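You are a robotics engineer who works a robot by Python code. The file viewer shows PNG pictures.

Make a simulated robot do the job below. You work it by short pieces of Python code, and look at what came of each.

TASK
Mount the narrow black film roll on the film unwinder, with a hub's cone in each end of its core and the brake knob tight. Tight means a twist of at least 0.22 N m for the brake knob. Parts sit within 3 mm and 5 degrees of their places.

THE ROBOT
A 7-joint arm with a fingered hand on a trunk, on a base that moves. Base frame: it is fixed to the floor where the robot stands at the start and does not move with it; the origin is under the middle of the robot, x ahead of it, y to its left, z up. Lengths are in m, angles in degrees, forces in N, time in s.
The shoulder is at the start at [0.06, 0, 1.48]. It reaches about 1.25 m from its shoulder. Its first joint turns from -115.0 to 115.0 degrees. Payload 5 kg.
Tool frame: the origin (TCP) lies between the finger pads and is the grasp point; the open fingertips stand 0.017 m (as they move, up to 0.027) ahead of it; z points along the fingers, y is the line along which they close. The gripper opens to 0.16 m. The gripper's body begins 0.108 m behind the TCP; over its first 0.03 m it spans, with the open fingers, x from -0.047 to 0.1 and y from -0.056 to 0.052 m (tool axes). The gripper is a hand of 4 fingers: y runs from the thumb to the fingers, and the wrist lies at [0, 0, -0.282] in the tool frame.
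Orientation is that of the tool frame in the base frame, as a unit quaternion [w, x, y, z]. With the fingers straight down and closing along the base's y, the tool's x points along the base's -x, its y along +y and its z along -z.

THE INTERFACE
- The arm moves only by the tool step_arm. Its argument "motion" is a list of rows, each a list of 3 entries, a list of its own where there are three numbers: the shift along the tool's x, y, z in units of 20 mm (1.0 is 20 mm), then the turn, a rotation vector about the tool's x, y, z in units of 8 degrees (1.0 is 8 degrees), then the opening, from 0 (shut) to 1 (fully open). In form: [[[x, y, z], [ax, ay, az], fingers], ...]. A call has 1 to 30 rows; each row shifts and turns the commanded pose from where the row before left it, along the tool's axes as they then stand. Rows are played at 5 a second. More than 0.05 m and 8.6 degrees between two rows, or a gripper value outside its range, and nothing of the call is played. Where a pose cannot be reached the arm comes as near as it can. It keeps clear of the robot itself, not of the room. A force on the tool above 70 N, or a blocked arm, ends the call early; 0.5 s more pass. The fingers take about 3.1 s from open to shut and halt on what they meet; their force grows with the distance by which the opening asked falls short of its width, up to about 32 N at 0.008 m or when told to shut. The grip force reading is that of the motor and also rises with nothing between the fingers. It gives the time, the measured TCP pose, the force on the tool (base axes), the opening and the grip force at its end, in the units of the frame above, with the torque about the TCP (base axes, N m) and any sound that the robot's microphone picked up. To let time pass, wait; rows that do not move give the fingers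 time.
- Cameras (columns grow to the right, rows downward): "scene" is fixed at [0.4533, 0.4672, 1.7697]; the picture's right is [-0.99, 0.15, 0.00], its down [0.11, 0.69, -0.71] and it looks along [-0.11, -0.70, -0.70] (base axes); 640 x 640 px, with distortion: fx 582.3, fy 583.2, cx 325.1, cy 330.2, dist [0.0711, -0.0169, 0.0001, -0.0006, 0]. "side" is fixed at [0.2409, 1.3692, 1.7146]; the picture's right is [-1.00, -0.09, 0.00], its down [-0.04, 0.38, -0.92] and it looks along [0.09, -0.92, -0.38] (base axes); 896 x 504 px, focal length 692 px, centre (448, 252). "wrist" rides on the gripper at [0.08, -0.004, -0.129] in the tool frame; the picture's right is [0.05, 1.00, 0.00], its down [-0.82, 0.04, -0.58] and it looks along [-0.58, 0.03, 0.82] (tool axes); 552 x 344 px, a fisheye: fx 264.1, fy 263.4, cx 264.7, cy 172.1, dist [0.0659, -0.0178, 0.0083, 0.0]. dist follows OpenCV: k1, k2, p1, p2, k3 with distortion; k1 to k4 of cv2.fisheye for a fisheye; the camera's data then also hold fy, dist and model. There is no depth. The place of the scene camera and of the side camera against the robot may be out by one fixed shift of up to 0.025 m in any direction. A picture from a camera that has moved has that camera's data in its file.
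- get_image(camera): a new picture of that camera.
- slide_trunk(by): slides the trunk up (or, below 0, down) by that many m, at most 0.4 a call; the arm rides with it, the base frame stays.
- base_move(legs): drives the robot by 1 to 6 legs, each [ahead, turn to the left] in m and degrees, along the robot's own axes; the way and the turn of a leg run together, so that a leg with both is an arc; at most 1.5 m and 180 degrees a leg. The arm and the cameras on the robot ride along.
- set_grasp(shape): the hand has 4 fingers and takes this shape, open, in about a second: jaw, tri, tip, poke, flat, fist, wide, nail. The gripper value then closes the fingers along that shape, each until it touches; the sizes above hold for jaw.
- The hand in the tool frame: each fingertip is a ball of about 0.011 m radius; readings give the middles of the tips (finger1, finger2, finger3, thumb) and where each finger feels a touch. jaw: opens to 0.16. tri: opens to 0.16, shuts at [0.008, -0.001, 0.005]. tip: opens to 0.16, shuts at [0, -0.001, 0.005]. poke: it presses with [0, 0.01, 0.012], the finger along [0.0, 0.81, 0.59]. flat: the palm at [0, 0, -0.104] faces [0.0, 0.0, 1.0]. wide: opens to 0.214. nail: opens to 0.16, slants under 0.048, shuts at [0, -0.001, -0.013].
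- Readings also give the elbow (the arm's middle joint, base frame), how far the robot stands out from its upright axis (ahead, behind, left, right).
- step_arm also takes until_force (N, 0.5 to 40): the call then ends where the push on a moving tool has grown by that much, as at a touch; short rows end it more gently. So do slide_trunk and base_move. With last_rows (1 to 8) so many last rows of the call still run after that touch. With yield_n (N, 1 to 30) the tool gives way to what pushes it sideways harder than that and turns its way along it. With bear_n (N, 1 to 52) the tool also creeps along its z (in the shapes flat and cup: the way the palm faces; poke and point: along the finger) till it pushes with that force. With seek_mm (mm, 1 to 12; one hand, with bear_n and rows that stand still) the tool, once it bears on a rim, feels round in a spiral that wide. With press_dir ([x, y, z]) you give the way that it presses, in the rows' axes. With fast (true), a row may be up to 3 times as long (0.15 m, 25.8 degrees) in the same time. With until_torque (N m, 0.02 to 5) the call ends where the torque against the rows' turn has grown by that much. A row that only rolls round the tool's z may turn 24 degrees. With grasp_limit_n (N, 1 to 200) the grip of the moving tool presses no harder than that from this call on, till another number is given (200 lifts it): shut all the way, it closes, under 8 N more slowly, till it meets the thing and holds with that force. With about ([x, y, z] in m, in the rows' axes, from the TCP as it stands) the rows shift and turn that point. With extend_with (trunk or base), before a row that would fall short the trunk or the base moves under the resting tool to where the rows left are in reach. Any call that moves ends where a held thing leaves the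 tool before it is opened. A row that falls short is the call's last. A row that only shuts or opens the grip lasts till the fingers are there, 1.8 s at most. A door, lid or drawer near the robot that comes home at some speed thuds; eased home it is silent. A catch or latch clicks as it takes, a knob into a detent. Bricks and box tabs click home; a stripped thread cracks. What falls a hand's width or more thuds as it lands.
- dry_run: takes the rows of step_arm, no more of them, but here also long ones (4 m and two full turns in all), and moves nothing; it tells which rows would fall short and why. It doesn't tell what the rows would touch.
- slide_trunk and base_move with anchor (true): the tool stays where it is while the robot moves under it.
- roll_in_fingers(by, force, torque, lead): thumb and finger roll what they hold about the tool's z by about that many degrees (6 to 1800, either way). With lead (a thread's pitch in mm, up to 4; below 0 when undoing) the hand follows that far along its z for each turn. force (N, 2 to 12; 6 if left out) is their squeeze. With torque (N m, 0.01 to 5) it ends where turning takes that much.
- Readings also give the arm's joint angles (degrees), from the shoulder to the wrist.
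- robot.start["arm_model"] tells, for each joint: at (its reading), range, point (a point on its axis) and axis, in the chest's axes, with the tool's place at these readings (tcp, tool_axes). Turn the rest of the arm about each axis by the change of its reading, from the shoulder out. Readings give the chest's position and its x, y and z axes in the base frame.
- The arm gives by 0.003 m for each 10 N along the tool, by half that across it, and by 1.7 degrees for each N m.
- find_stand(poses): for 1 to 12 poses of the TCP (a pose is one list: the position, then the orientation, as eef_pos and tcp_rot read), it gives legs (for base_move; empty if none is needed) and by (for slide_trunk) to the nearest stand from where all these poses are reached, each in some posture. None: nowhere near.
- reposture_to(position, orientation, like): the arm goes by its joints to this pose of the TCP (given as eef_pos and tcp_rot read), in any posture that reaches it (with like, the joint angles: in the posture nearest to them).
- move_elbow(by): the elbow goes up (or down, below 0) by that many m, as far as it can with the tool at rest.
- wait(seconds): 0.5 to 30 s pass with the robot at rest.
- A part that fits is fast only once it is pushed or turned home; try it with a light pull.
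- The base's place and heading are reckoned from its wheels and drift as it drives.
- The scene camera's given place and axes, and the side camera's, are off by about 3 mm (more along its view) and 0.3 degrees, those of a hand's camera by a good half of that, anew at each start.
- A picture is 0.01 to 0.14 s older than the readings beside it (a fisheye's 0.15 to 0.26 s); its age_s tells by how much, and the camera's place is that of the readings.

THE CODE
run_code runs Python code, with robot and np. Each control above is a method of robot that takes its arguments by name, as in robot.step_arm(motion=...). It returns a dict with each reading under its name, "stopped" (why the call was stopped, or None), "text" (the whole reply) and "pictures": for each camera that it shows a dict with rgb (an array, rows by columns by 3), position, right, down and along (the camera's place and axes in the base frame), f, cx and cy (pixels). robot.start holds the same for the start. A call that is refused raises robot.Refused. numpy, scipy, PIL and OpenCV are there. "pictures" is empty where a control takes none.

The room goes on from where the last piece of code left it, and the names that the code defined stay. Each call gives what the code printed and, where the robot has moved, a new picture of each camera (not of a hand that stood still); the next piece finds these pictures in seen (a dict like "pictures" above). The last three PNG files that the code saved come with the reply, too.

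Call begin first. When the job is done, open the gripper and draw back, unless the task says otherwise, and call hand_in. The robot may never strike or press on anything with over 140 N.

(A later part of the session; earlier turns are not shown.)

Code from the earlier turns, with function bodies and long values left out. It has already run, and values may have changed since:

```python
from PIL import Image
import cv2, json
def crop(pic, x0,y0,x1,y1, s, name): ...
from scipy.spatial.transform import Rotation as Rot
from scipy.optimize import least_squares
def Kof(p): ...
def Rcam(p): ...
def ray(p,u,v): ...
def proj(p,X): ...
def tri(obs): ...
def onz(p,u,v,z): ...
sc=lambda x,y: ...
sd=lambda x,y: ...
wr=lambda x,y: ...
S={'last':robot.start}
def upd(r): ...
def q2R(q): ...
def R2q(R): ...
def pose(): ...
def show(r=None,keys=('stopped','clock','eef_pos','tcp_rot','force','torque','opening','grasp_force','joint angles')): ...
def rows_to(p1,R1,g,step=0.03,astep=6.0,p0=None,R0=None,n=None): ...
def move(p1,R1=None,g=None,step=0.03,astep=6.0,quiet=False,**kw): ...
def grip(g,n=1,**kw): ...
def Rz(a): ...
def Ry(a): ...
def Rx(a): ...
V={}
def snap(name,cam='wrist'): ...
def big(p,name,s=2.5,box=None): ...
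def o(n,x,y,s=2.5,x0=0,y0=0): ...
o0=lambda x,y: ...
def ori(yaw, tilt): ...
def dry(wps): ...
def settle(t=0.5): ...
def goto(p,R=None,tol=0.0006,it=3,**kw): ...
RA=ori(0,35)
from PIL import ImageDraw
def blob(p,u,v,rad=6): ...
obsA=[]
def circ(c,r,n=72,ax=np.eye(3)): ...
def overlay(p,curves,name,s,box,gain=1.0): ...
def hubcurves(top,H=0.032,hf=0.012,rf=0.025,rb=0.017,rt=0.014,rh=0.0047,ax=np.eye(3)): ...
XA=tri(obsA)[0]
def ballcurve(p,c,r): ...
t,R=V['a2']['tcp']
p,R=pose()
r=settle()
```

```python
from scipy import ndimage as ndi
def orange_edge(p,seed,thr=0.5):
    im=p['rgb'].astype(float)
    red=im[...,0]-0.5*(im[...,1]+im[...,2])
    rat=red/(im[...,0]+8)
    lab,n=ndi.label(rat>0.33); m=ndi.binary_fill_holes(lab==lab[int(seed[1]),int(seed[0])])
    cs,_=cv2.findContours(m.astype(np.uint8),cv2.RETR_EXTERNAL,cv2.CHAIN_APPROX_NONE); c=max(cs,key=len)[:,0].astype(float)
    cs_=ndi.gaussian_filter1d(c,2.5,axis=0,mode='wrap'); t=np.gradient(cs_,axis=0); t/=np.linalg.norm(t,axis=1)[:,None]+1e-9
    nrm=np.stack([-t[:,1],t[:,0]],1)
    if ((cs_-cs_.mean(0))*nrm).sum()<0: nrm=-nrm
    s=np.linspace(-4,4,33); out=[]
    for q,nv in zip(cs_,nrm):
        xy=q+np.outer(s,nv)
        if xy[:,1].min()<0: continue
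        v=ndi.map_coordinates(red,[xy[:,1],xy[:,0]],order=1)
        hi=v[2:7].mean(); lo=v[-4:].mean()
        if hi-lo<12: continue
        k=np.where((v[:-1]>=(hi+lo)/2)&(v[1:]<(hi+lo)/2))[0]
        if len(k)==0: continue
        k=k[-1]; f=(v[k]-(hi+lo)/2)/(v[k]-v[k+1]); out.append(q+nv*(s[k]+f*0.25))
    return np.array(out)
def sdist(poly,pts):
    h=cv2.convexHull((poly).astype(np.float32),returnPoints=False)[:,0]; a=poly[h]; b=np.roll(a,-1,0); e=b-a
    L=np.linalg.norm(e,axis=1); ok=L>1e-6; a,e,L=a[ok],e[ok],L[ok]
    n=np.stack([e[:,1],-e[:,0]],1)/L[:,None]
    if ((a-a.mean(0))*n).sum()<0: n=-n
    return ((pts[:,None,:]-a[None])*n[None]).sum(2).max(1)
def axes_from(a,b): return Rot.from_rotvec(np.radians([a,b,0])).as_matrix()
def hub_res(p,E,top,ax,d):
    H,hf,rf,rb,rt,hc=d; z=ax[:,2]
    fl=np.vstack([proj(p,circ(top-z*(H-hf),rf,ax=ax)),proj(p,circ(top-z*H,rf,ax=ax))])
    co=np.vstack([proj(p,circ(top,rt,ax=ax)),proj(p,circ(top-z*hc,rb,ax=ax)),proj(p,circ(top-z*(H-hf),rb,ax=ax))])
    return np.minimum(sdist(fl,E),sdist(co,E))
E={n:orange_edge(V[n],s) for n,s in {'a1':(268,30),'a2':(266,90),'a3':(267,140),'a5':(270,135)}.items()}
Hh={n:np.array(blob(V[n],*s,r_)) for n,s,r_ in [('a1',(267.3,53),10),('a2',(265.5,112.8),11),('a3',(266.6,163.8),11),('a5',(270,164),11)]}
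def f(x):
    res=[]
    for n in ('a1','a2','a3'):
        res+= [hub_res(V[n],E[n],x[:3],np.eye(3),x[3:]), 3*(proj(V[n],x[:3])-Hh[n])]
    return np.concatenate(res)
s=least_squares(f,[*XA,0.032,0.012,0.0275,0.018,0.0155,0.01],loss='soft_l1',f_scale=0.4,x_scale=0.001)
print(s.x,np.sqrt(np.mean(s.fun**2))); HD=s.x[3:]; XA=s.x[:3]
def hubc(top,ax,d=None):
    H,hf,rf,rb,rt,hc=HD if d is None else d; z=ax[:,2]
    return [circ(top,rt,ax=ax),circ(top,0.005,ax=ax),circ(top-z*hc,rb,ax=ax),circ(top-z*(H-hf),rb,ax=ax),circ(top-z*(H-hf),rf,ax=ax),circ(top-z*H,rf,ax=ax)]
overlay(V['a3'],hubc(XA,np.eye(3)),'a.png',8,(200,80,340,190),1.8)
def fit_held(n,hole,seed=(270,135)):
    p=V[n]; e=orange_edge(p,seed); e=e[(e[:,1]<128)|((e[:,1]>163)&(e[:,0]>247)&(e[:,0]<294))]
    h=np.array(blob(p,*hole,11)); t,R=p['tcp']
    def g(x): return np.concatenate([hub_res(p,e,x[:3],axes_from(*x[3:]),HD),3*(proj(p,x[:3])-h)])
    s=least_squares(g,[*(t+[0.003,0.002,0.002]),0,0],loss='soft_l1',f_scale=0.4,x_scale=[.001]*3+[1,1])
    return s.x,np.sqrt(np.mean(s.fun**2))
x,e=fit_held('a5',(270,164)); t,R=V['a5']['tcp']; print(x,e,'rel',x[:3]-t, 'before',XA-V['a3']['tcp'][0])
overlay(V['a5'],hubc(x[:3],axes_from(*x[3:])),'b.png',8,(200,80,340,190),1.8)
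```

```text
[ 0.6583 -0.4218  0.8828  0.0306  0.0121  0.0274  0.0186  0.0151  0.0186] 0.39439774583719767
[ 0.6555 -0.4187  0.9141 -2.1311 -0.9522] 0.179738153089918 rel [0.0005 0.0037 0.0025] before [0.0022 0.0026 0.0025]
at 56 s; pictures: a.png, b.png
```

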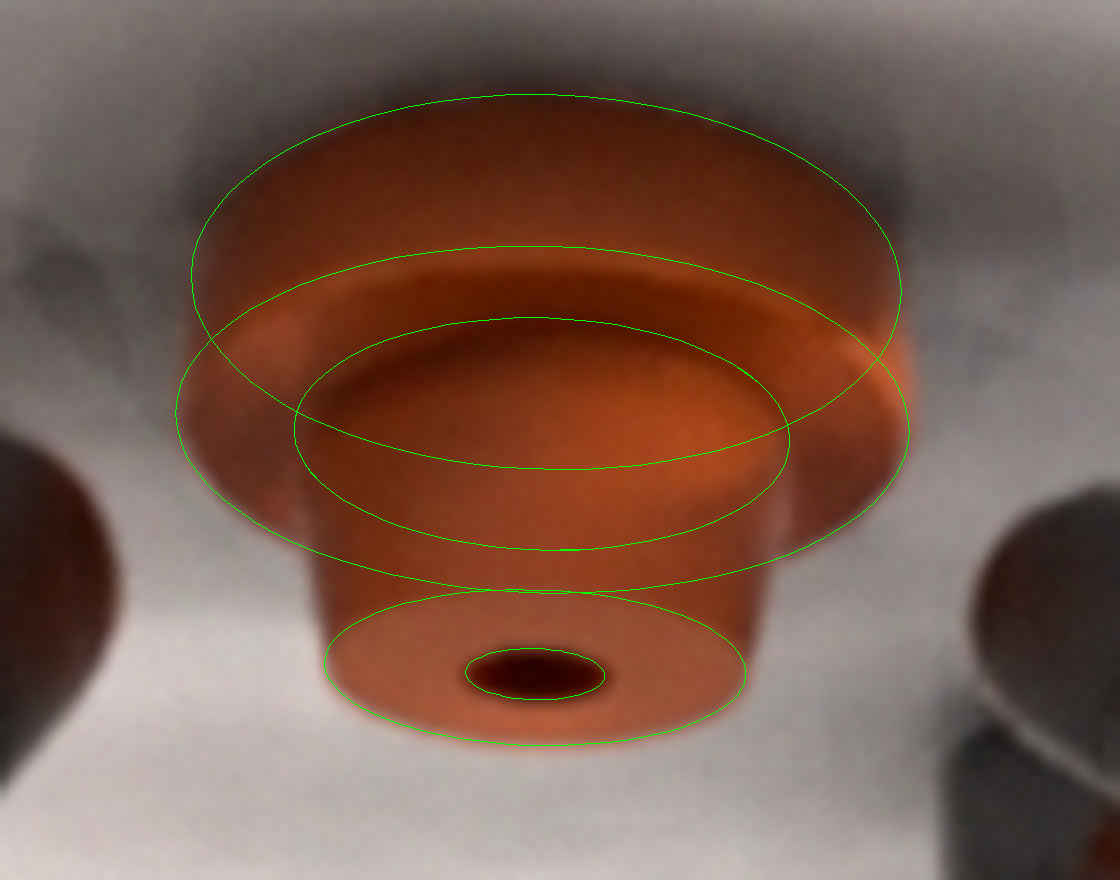

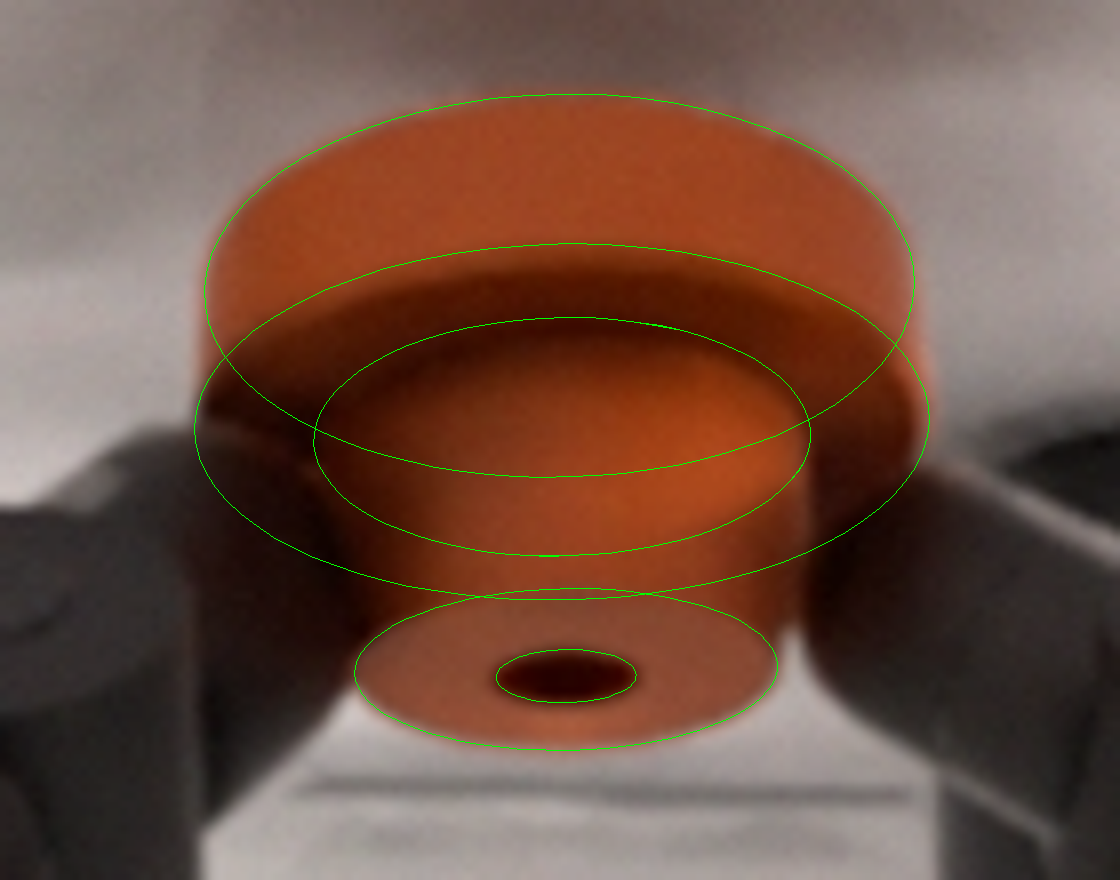

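```python
t,R=V['a5']['tcp']
hubA_top_T=R.T@(np.array([t[0]+0.0015,x[1],x[2]])-t); hubA_ax_T=R.T@axes_from(x[3],x[4]*0.5)
RA2=Rx(2.1)@Ry(0.4)@R
print(RA2@hubA_ax_T[:,2])
move([0.64,-0.43,1.11],RA2,step=0.02)
goto([0.375,-0.50,1.11],RA2,step=0.025,it=1); snap('s2')
goto([0.375,-0.59,1.11],RA2,step=0.02,it=1); snap('s3')
goto([0.33,-0.552,1.11],RA2,step=0.02,it=1); snap('s4')
goto([0.374,-0.552,1.09],RA2,step=0.02,it=2); snap('s5')
W=Image.new('RGB',(1600,1200))
for i,n in enumerate(['s2','s3','s4','s5']):
    W.paste(overlay(V[n],[np.array([[0.3755,-0.5497,z] for z in np.linspace(0.868,1.024,20)])],None,4,(165,0,365,150),1.3),(800*(i%2),600*(i//2)))
W.save('a.png')
```

```text
[-0.0013  0.0005  1.    ]
move: stopped None pos [ 0.6412 -0.4314  1.1092] err mm [ 1.2 -1.4 -0.8] ang 0.25 F [0.1, 0.7, -0.7]
goto [ 0.3761 -0.5003  1.1098] err [ 1.1 -0.3 -0.2] n 0 F [0.03, 0.46, -0.15] J [55.8, 49.8, -19.7, 120.6, 93.1, 47.1, 115.3]
goto [ 0.3752 -0.5913  1.1094] err [ 0.2 -1.3 -0.6] n 0 F [0.07, -0.21, -0.84] J [58.2, 54.0, -21.7, 108.4, 85.7, 50.3, 124.9]
goto [ 0.3298 -0.5522  1.1107] err [-0.2 -0.2  0.7] n 0 F [-0.75, -0.42, -0.3] J [60.0, 52.1, -22.9, 115.2, 86.8, 51.7, 117.8]
goto [ 0.3742 -0.5515  1.091 ] err [0.2 0.5 1. ] n 1 F [-0.06, 0.0, -0.41] J [57.8, 54.1, -20.4, 113.1, 90.1, 49.1, 119.1]
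at 72 s; pictures: scene, wrist, side, a.png
```

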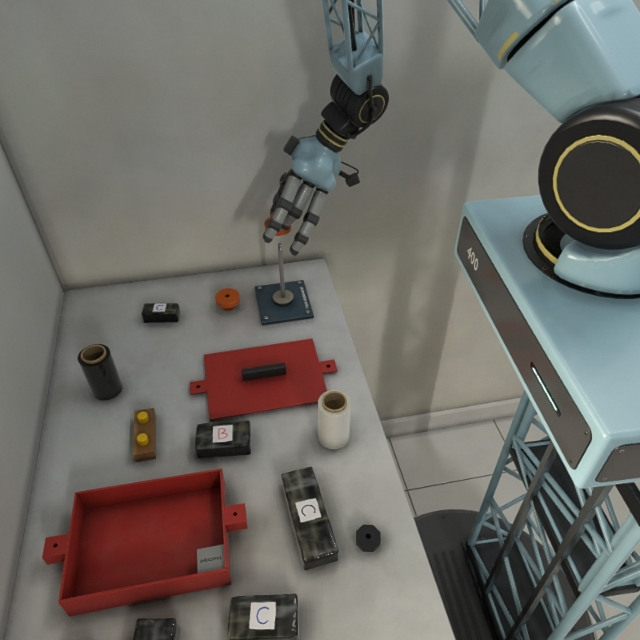

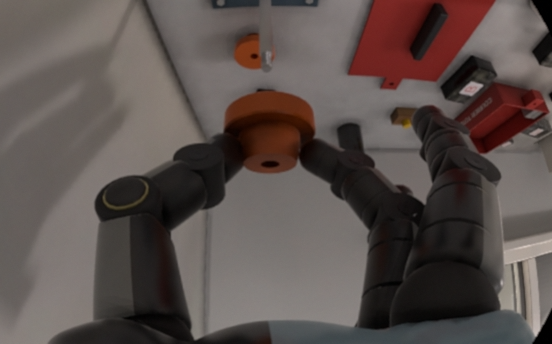

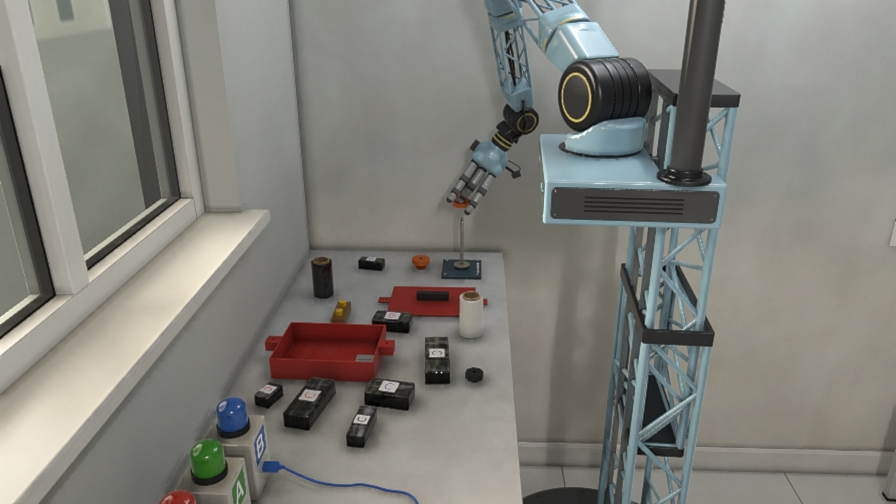

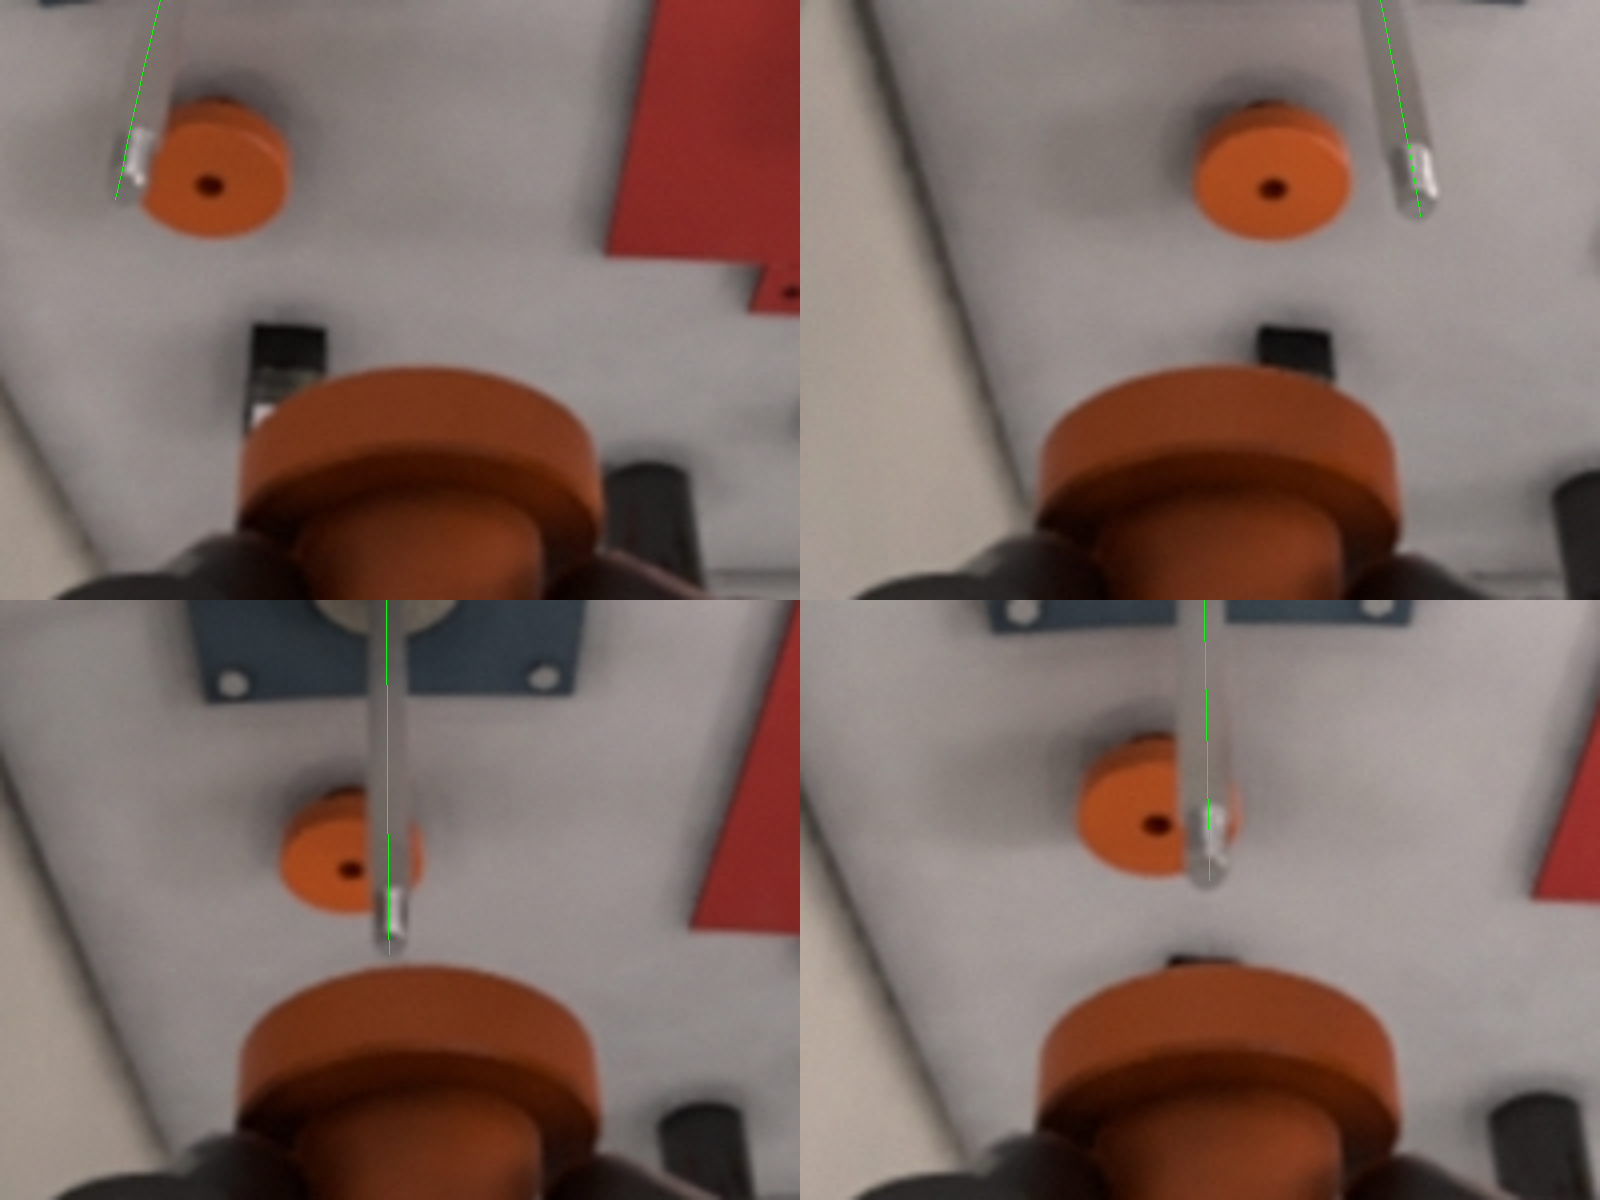

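```python
W=Image.new('RGB',(1500,1000))
boxes={}
for i,n in enumerate(['s1','s2','s3','s4','s5','w2']):
    c=proj(V[n],np.array([0.3755,-0.5497,1.018])); b=(int(c[0])-12,int(c[1])-14,int(c[0])+13,int(c[1])+11); boxes[n]=b
    W.paste(overlay(V[n],[],None,20,b,1.4),(500*(i%3),500*(i//3)))
W.save('a.png'); print(boxes)
for n in ['w2','w3','s1','s2','s3','s4','s5']:
    c=proj(V[n],np.array([0.5025,-0.560,0.8825])); 
    print(n,np.round(c,1),np.round(blob(V[n],*c,5),2))
```

```text
{'s1': (255, 90, 280, 115), 's2': (182, 29, 207, 54), 's3': (306, 34, 331, 59), 's4': (249, 68, 274, 93), 's5': (254, 49, 279, 74), 'w2': (228, 140, 253, 165)}
w2 [240.2 177.6] [240.89 177.35]
w3 [217.4 105.4] [218.19 105.29]
s1 [258.1  74. ] [258.2   74.31]
s2 [215.6  45.8] [217.07  45.95]
s3 [282.5  47.2] [282.81  46.86]
s4 [251.7  67.3] [252.64  66.95]
s5 [253.8  55.2] [253.95  55.79]
at 72 s; pictures: a.png
```

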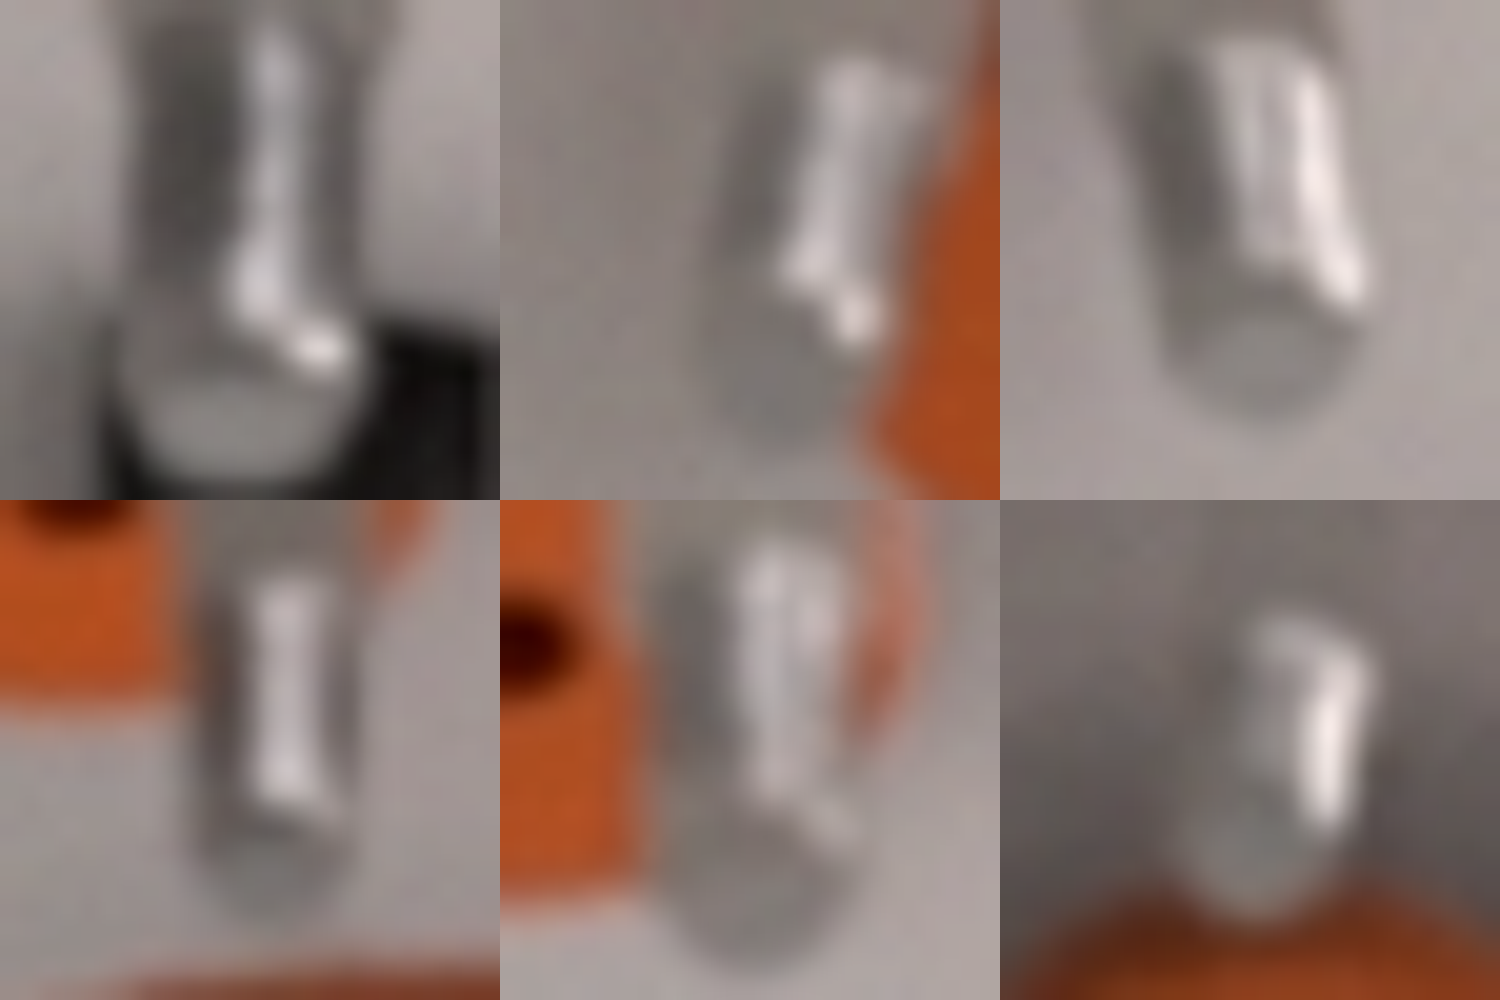

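```python
def bblob(p,u,v,rad):
    q=dict(p); q['rgb']=255-p['rgb']; return blob(q,u,v,rad)
tipobs={'s1':(238,432),'s2':(275,392),'s3':(265,362),'s4':(267,378),'s5':(250,408),'w2':(257,360)}
OB=[]
for n,(a,b) in tipobs.items(): OB.append((n,'tip',boxes[n][0]+a/20-.5,boxes[n][1]+b/20-.5,0.5))
print(tri([(V[n],u,v) for n,_,u,v,_ in OB]))
X0={'tip':np.array([0.3755,-0.5497,1.022]),'hubB':np.array([0.5025,-0.560,0.8825]),'lid':tri([o('w2',923,510),o('w3',929,373),o('s1',1001,262)])[0],
 'sc1':tri([o('w2',715,319),o('w3',675,110),o('s1',797,48)])[0],'sc3':tri([o('w2',538,321),o('w3',473,119),o('s1',559,46)])[0]}
X0['sc2']=onz(*o('w2',720,158),X0['sc1'][2]);X0['sc4']=onz(*o('w2',522,162),X0['sc1'][2])
for n in ['w0','w2','w3','s1','s2','s3','s4','s5']:
    for k in ['hubB','lid','sc1','sc2','sc3','sc4']:
        c=proj(V[n],X0[k]); L=np.linalg.norm(X0[k]-V[n]['position'])
        if c[1]<3 or (k=='hubB' and n in('s1','w0')): continue
        if k[:2]=='sc': u,v=bblob(V[n],*c,0.0045*264/L+1.5)
        else: u,v=blob(V[n],*c,(0.005 if k=='hubB' else 0.004)*264/L+1.5)
        if np.hypot(u-c[0],v-c[1])<2.5: OB.append((n,k,u,v,0.3))
names=sorted({a[0] for a in OB}); keys=list(X0)
def camfix(p,dp,dr):
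    q=dict(p); R=Rot.from_rotvec(dr).as_matrix()@Rcam(p); q['position']=p['position']+dp; q['right'],q['down'],q['along']=R.T; return q
def unpack(x):
    he=x[:6]; cams={}
    for i,n in enumerate(names):
        R=V[n]['tcp'][1]; d=x[6+6*i:12+6*i]; cams[n]=camfix(V[n],R@he[:3]+d[:3],R@he[3:]+d[3:])
    return cams,dict(zip(keys,x[6+6*len(names):].reshape(-1,3)))
def f(x):
    cams,X=unpack(x); res=[(proj(cams[n],X[k])-[u,v])/s for n,k,u,v,s in OB]
    res+=[x[:3]/0.0015,x[3:6]/0.003]
    for i in range(len(names)): res+=[x[6+6*i:9+6*i]/0.0006,x[9+6*i:12+6*i]/0.001]
    return np.concatenate(res)
s=least_squares(f,np.concatenate([np.zeros(6+6*len(names)),*[X0[k] for k in keys]]),x_scale=0.001,loss='soft_l1')
cams,X=unpack(s.x); print(len(OB),np.sqrt(np.mean(s.fun**2)),'HE',s.x[:6]*1000); print(X, np.mean([X['sc%d'%i] for i in (1,2,3,4)],0))
for i,n in enumerate(names): print(n,s.x[6+6*i:12+6*i]*1000)
HE=s.x[:6].copy()
print('tip as seen with uncorrected camera at this orientation',X['tip']-RA2@HE[:3])
```

```text
(array([ 0.3767, -0.5497,  1.0215]), [0.001, 0.0008, 0.0005, 0.0003, 0.0008, 0.0006])
32 0.3506915779347748 HE [ 0.1427  0.0642 -0.5435  1.6314 -0.3052  0.5176]
{'tip': array([ 0.3762, -0.55  ,  1.0221]), 'hubB': array([ 0.5029, -0.5598,  0.8823]), 'lid': array([ 0.5723, -0.3173,  0.8586]), 'sc1': array([ 0.4201, -0.495 ,  0.8647]), 'sc3': array([ 0.4267, -0.6008,  0.8636]), 'sc2': array([ 0.3242, -0.5003,  0.8644]), 'sc4': array([ 0.331 , -0.6059,  0.862 ])} [ 0.3755 -0.5505  0.8637]
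s1 [-0.3264  0.6046 -0.3142  0.3171  0.3599  0.7989]
s2 [-0.0225 -0.6509  0.0553 -0.4572  0.1719 -0.3161]
s3 [ 0.3973  0.1941  0.2212  0.204  -0.5104 -0.1838]
s4 [ 0.1273 -0.0542  0.2402  0.0341 -0.3384 -0.2794]
s5 [-0.2884  0.4664 -0.3173  0.1204  0.4049  0.1806]
w0 [-0.0829 -0.0223 -0.0848 -0.1007  0.2574  0.0405]
w2 [ 0.0028 -0.197   0.1416  0.0468 -0.2165 -0.3   ]
w3 [ 0.2034 -0.3083  0.0194 -0.361  -0.1577  0.292 ]
tip as seen with uncorrected camera at this orientation [ 0.3766 -0.55    1.0217]
at 72 s; pictures: none, as the robot has not moved
```

```python
SP=np.array([0.3763,-0.5500,1.022])
x,e=fit_held('s5',(270,164)); t,R=V['s5']['tcp']; print(x,e,R.T@(x[:3]-t),hubA_top_T)
botT=hubA_top_T-HD[0]*hubA_ax_T[:,2]
def tcp_for(pt,offT,R): return np.array(pt)-R@offT
tg=tcp_for(SP+[0,0,0.018],botT,RA2); print(tg)
goto(tg,RA2,step=0.01,it=2); snap('s6')
tg=tcp_for(SP+[0,0,0.004],botT,RA2)
r=move(tg,RA2,step=0.004,until_force=3); r=settle(); p,R=pose(); print('bottom',p+R@botT,r.get('mean force')); snap('s7')
ln=np.array([[SP[0],SP[1],z] for z in np.linspace(0.868,1.022,20)])
W=Image.new('RGB',(1600,1000))
for i,n in enumerate(['s6','s7']):
    t,R=V[n]['tcp']
    W.paste(overlay(V[n],[ln,t+R@botT],None,8,(218,50,318,175),1.4),(800*i,0))
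W.save('a.png')
```

```text
[ 0.3761 -0.5492  1.094   0.0882 -1.2041] 0.2588140923319836 [-0.0032  0.0025 -0.0013] [-0.0026  0.0037 -0.0012]
[ 0.3747 -0.5536  1.068 ]
goto [ 0.3753 -0.5536  1.0673] err [ 0.5581  0.01   -0.7418] n 1 F [-0.27, 0.29, -0.22] J [58.1, 56.5, -19.7, 111.7, 90.9, 48.5, 118.0]
move: stopped None pos [ 0.3747 -0.5533  1.0554] err mm [-0.0419  0.31    1.3582] ang 0.23 F [-0.3, 0.2, 0.6]
bottom [ 0.3758 -0.5502  1.0275] [-0.5, -0.2, -0.15]
at 77 s; pictures: scene, wrist, side, a.png
```

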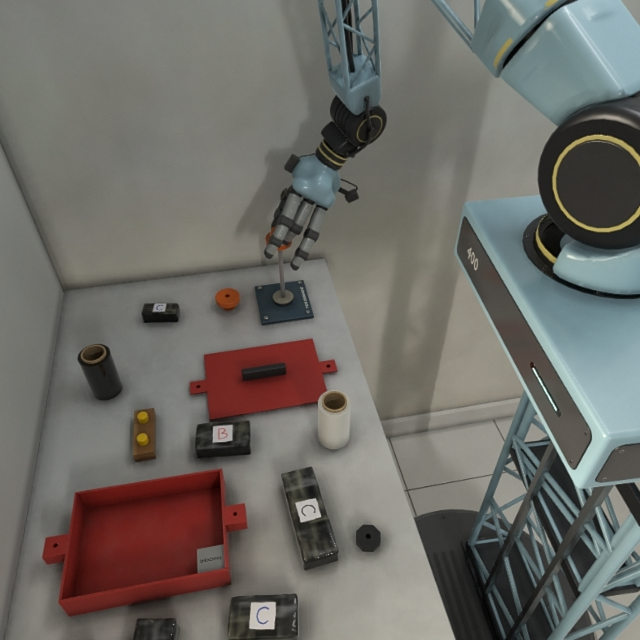

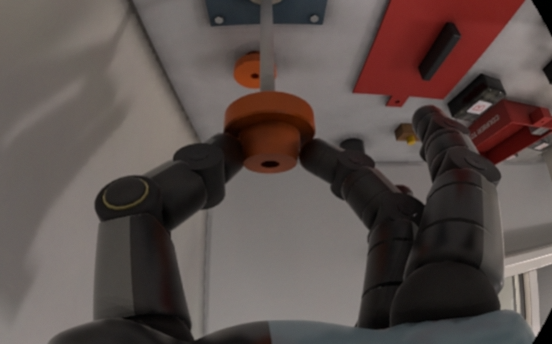

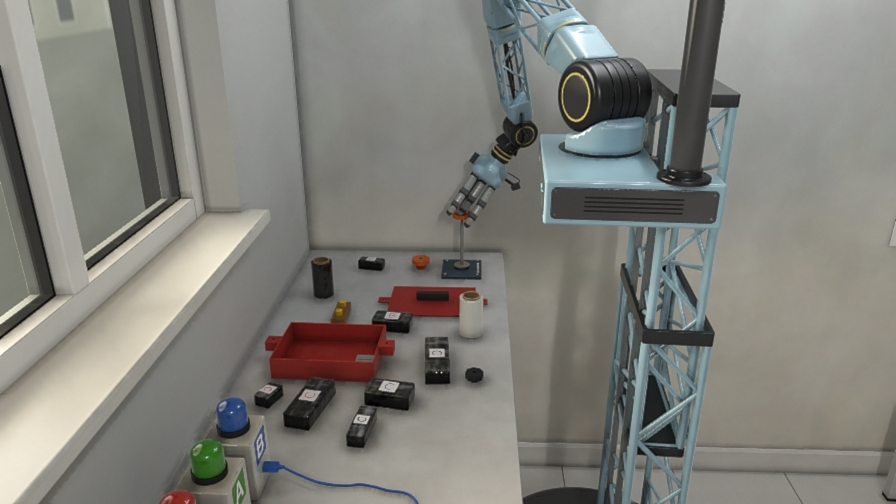

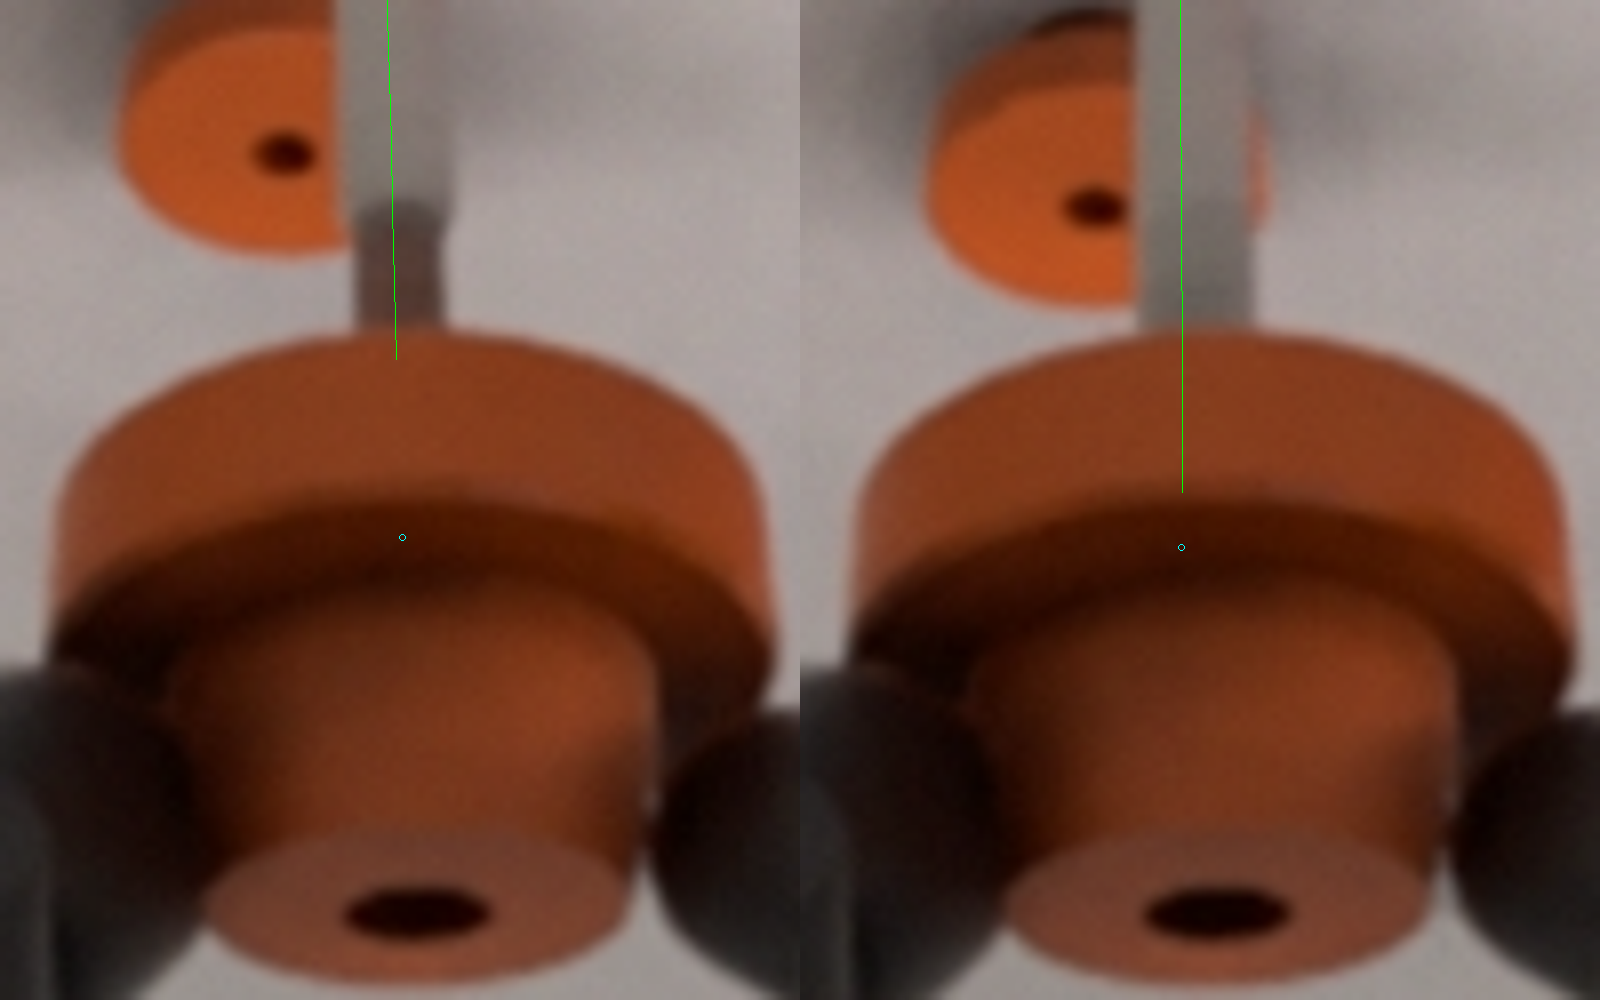

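```python
def rel(d,step=0.004,g=None,R=None,pr=True,**kw):
    d=np.array(d,float); R=pose()[1] if R is None else R
    g=S['g'] if g is None else g; S['g']=g
    n=max(1,int(np.ceil(np.linalg.norm(d)/step-1e-6)))
    rows=[[((R.T@d)/n/0.02).tolist(),[0,0,0],float(g)]]*n
    for i in range(0,n,30):
        r=upd(robot.step_arm(motion=rows[i:i+30],**kw))
        if r['stopped']: break
    if pr: print('rel: stopped',r['stopped'],'pos',r['eef_pos'],'F',r['force'],'T',r['torque'],'open',r['opening'],r['grasp_force'])
    return r
rel([0.0003,-0.001,0],R=RA2)
r=rel([0,0,-0.02],step=0.0015,R=RA2,until_force=3)
r=settle(); p,R=pose(); print('bottom',p+R@botT,r.get('mean force')); snap('s8')
overlay(V['s8'],[],'a.png',8,(218,50,318,185),1.4)
```

```text
rel: stopped None pos [0.376, -0.5534, 1.0548] F [0.1, -0.5, -0.8] T [-0.03, 0.01, -0.01] open 0.0305 16.2
rel: stopped stopped in row 12: the force on the tool changed by as much as was asked; the commanded pose now lies on the row's line, as far along as the tool got pos [0.376, -0.5539, 1.0398] F [-1.6, 1.9, 0.2] T [0.04, -0.02, 0.03] open 0.0287 16.5
bottom [ 0.3773 -0.5507  1.0119] [-0.67, 0.74, -0.08]
at 81 s; pictures: scene, wrist, side, a.png
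```

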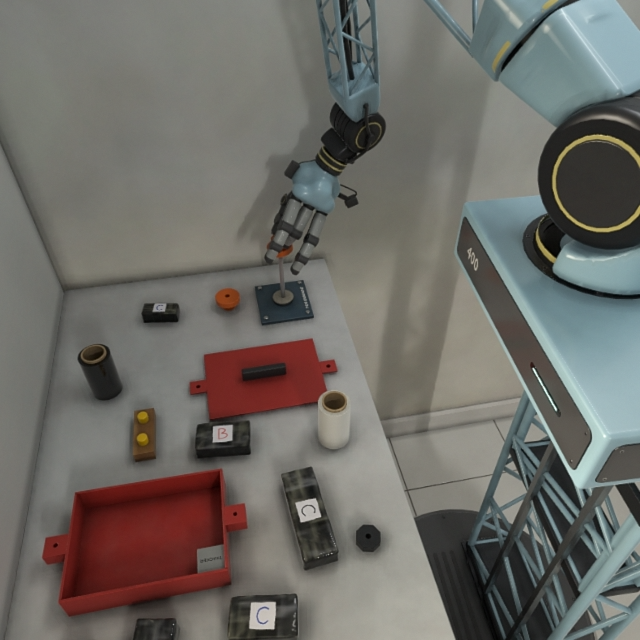

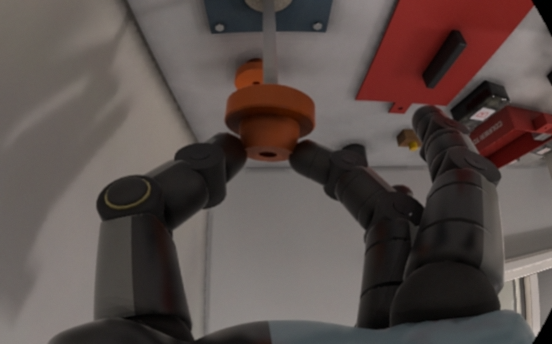

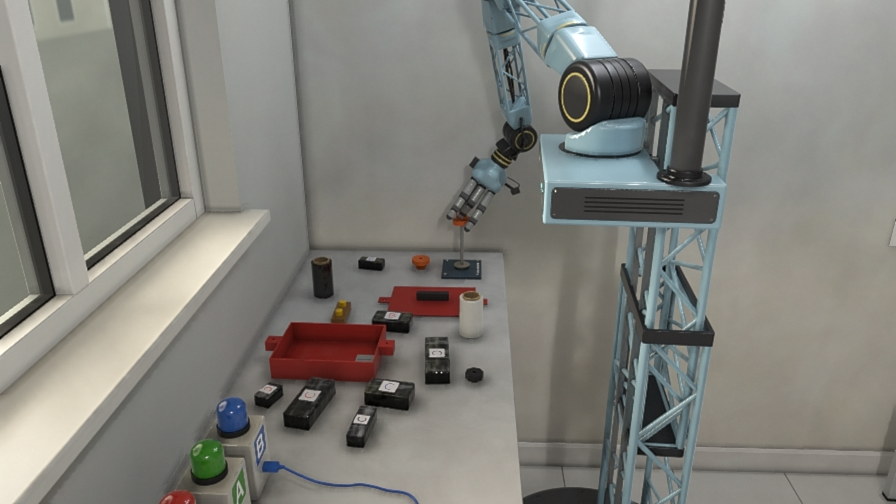

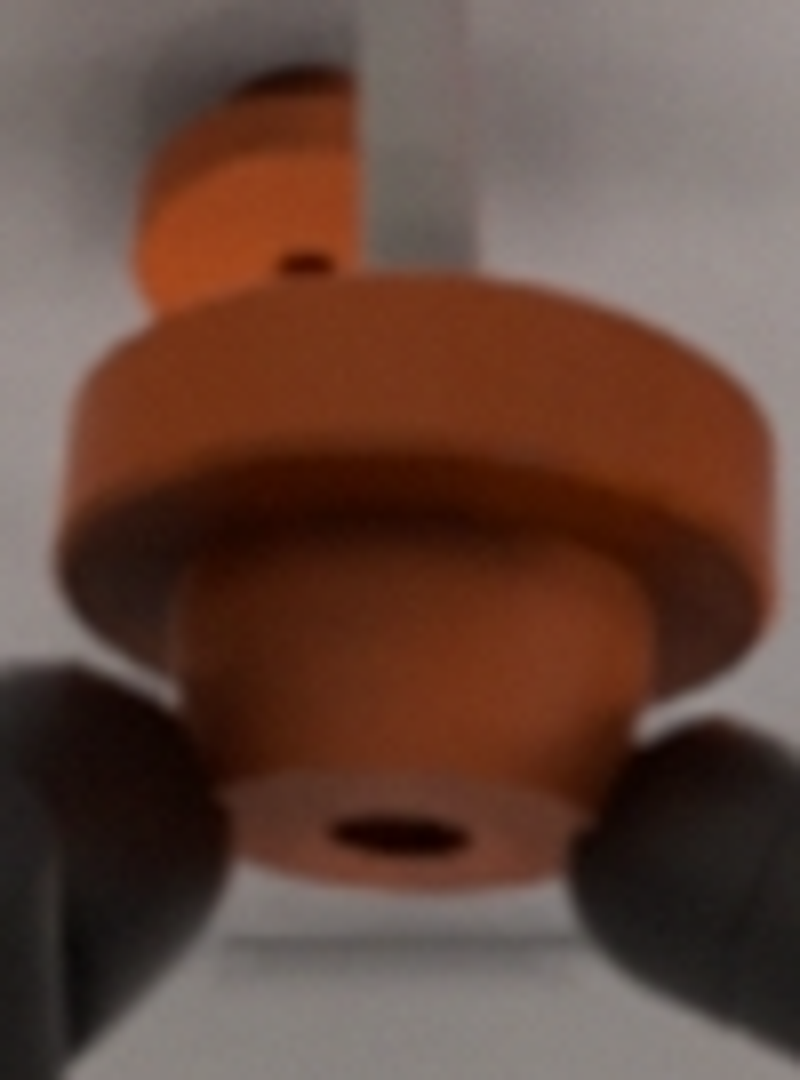

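```python
def fit_held2(n,hole,seed,sel):
    p=V[n]; e=orange_edge(p,seed); e=e[sel(e)]
    h=np.array(blob(p,*hole,10)); t,R=p['tcp']
    def g(x): return np.concatenate([hub_res(p,e,x[:3],axes_from(*x[3:]),HD),3*(proj(p,x[:3])-h)])
    s=least_squares(g,[*(t+[0.003,0.002,0.002]),0,0],loss='soft_l1',f_scale=0.4,x_scale=[.001]*3+[1,1])
    return s.x,np.sqrt(np.mean(s.fun**2))
x,e=fit_held2('s8',(267.5,154),(270,125),lambda e:((e[:,1]<130)&((e[:,0]>280)|(e[:,1]>96)))|((e[:,1]>158)&(e[:,0]>250)&(e[:,0]<285)))
t,R=V['s8']['tcp']; print(x,e,x[:3]-t,'bottom',x[:3]-HD[0]*axes_from(*x[3:])[:,2])
overlay(V['s8'],hubc(x[:3],axes_from(*x[3:]))+[ln],'a.png',8,(218,50,318,185),1.4)
r=settle(2); print(r['text'])
```

```text
[ 0.3775 -0.5516  1.0374  3.625   6.0603] 0.3470955397903997 [ 0.0018  0.0026 -0.0026] bottom [ 0.3743 -0.5496  1.007 ]
clock: 82.7
eef_pos: [0.3758, -0.5542, 1.0401]
tcp_rot: [0.297, 0.007, 0.955, 0.015]
force: [0.4, -0.6, 0.1]
mean force: [-0.36, 0.59, 0.05]
torque: [0.01, 0.0, -0.03]
opening: 0.027
grasp_force: 16.1
shape: tip
fingertips: [[0.0306, 0.0961, 0.0038], [-0.0002, 0.0223, 0.0051], [-0.0306, 0.0943, 0.0036], [-0.0005, -0.0236, 0.0041]]
touch: [-, [0.0005, 0.0146, 0.0057], -, [0.0011, -0.015, 0.0059]]
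joint angles: [59.2, 59.4, -18.4, 110.7, 94.1, 48.0, 114.7]
elbow: [0.2791, -0.3948, 1.7007]
trunk travel left (down, up): [-0.836, 0.154]
robot x, y, heading: [0.0012, -0.0038, 0.3]
stands out: [0.418, 0.31, 0.35, 0.635]
chest position: [0.0002, 0.0003, 1.4812]
chest axes: [[1.0, 0.0, 0.0], [0.0, 1.0, 0.0002], [0.0, -0.0002, 1.0]]
at 83 s; pictures: scene, wrist, side, a.png
```

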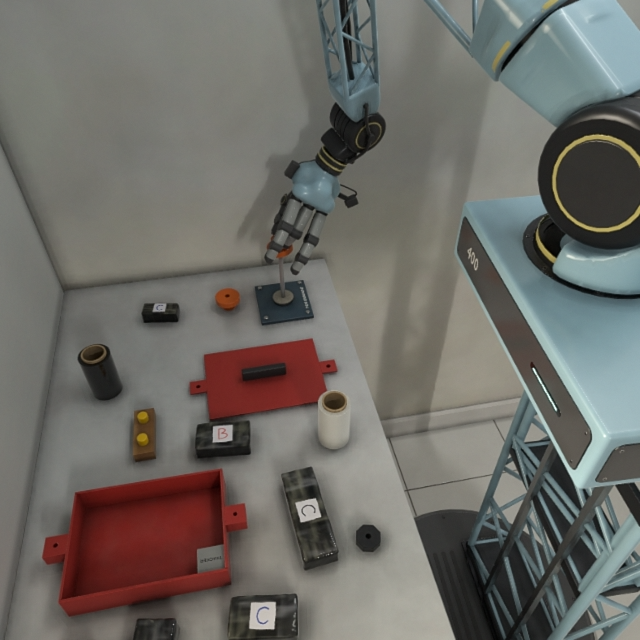

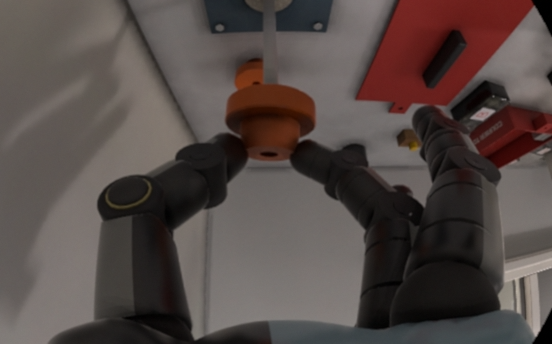

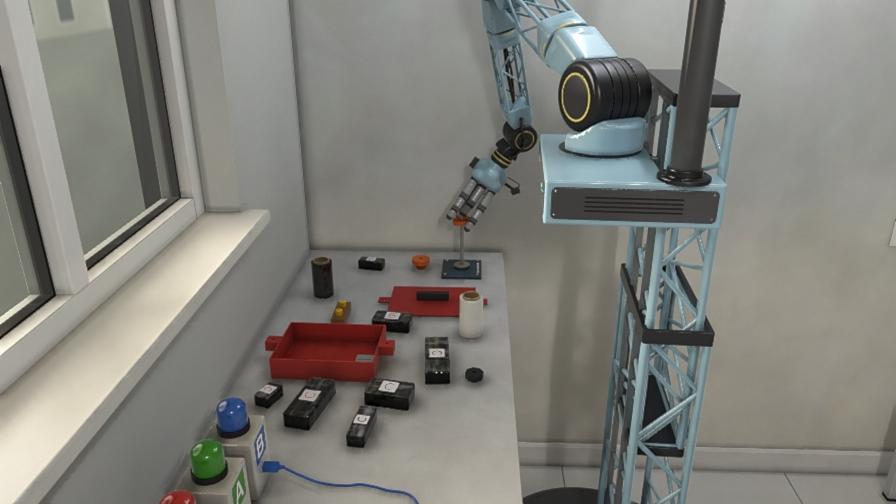

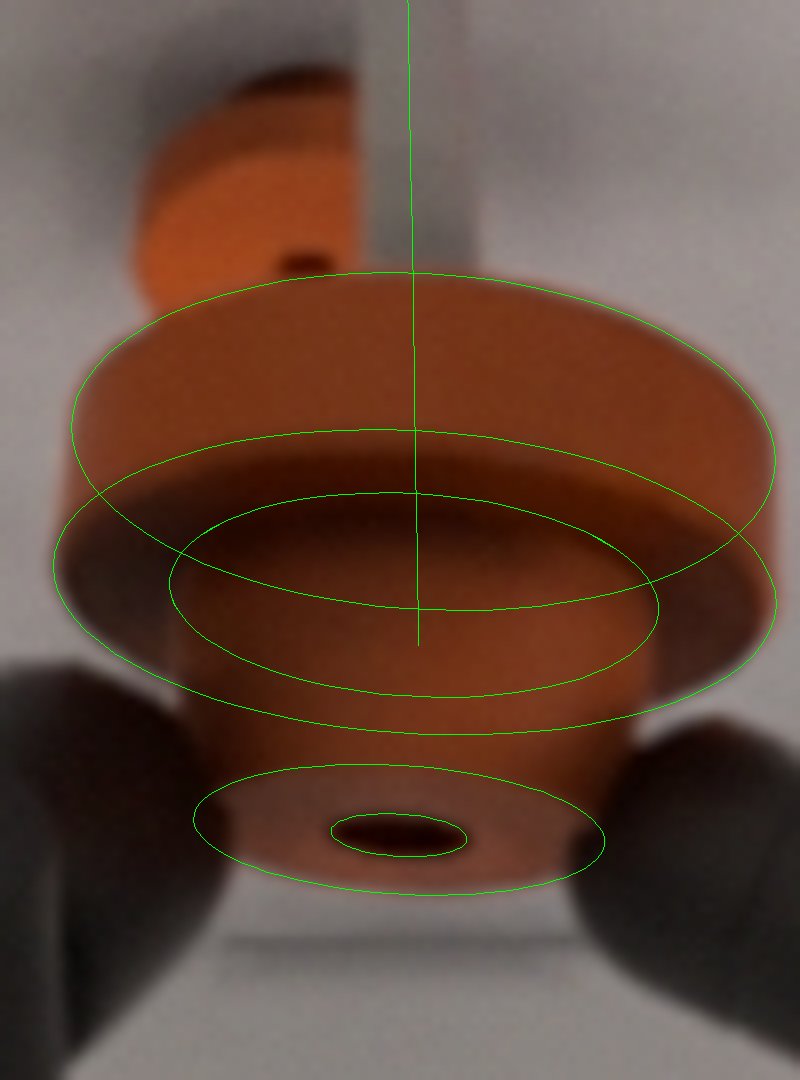

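```python
rel([-0.001,0.0012,-0.001],R=RA2,step=0.001)
r=rel([0,0,-0.012],step=0.001,R=RA2,until_force=4)
r=settle(); print(r['text']); snap('s9')
overlay(V['s9'],[ln],'a.png',8,(218,50,318,185),1.4)
```

```text
rel: stopped None pos [0.3738, -0.5537, 1.0398] F [0.6, -1.2, -0.8] T [-0.03, 0.02, -0.01] open 0.0267 16.3
rel: stopped None pos [0.3729, -0.5529, 1.0282] F [-0.7, -2.5, 1.7] T [-0.08, -0.01, 0.03] open 0.0268 15.8
clock: 86.4
eef_pos: [0.3729, -0.5528, 1.0283]
tcp_rot: [0.298, 0.007, 0.954, 0.013]
force: [-0.5, -2.8, 1.0]
mean force: [-0.35, -2.28, 0.85]
torque: [-0.06, -0.05, 0.0]
opening: 0.027
grasp_force: 16.3
shape: tip
fingertips: [[0.0306, 0.0961, 0.0038], [-0.0002, 0.0223, 0.0051], [-0.0306, 0.0943, 0.0036], [-0.0005, -0.0236, 0.0041]]
touch: [-, [0.0012, 0.016, 0.0056], -, [0.001, -0.0137, 0.0057]]
joint angles: [59.6, 60.6, -17.9, 110.4, 95.3, 47.8, 113.2]
elbow: [0.28, -0.3977, 1.6886]
trunk travel left (down, up): [-0.836, 0.154]
robot x, y, heading: [0.0012, -0.0038, 0.3]
stands out: [0.417, 0.31, 0.35, 0.633]
chest position: [0.0002, 0.0001, 1.4812]
chest axes: [[1.0, 0.0, 0.0], [0.0, 1.0, 0.0004], [0.0, -0.0004, 1.0]]
at 86 s; pictures: scene, wrist, side, a.png
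```

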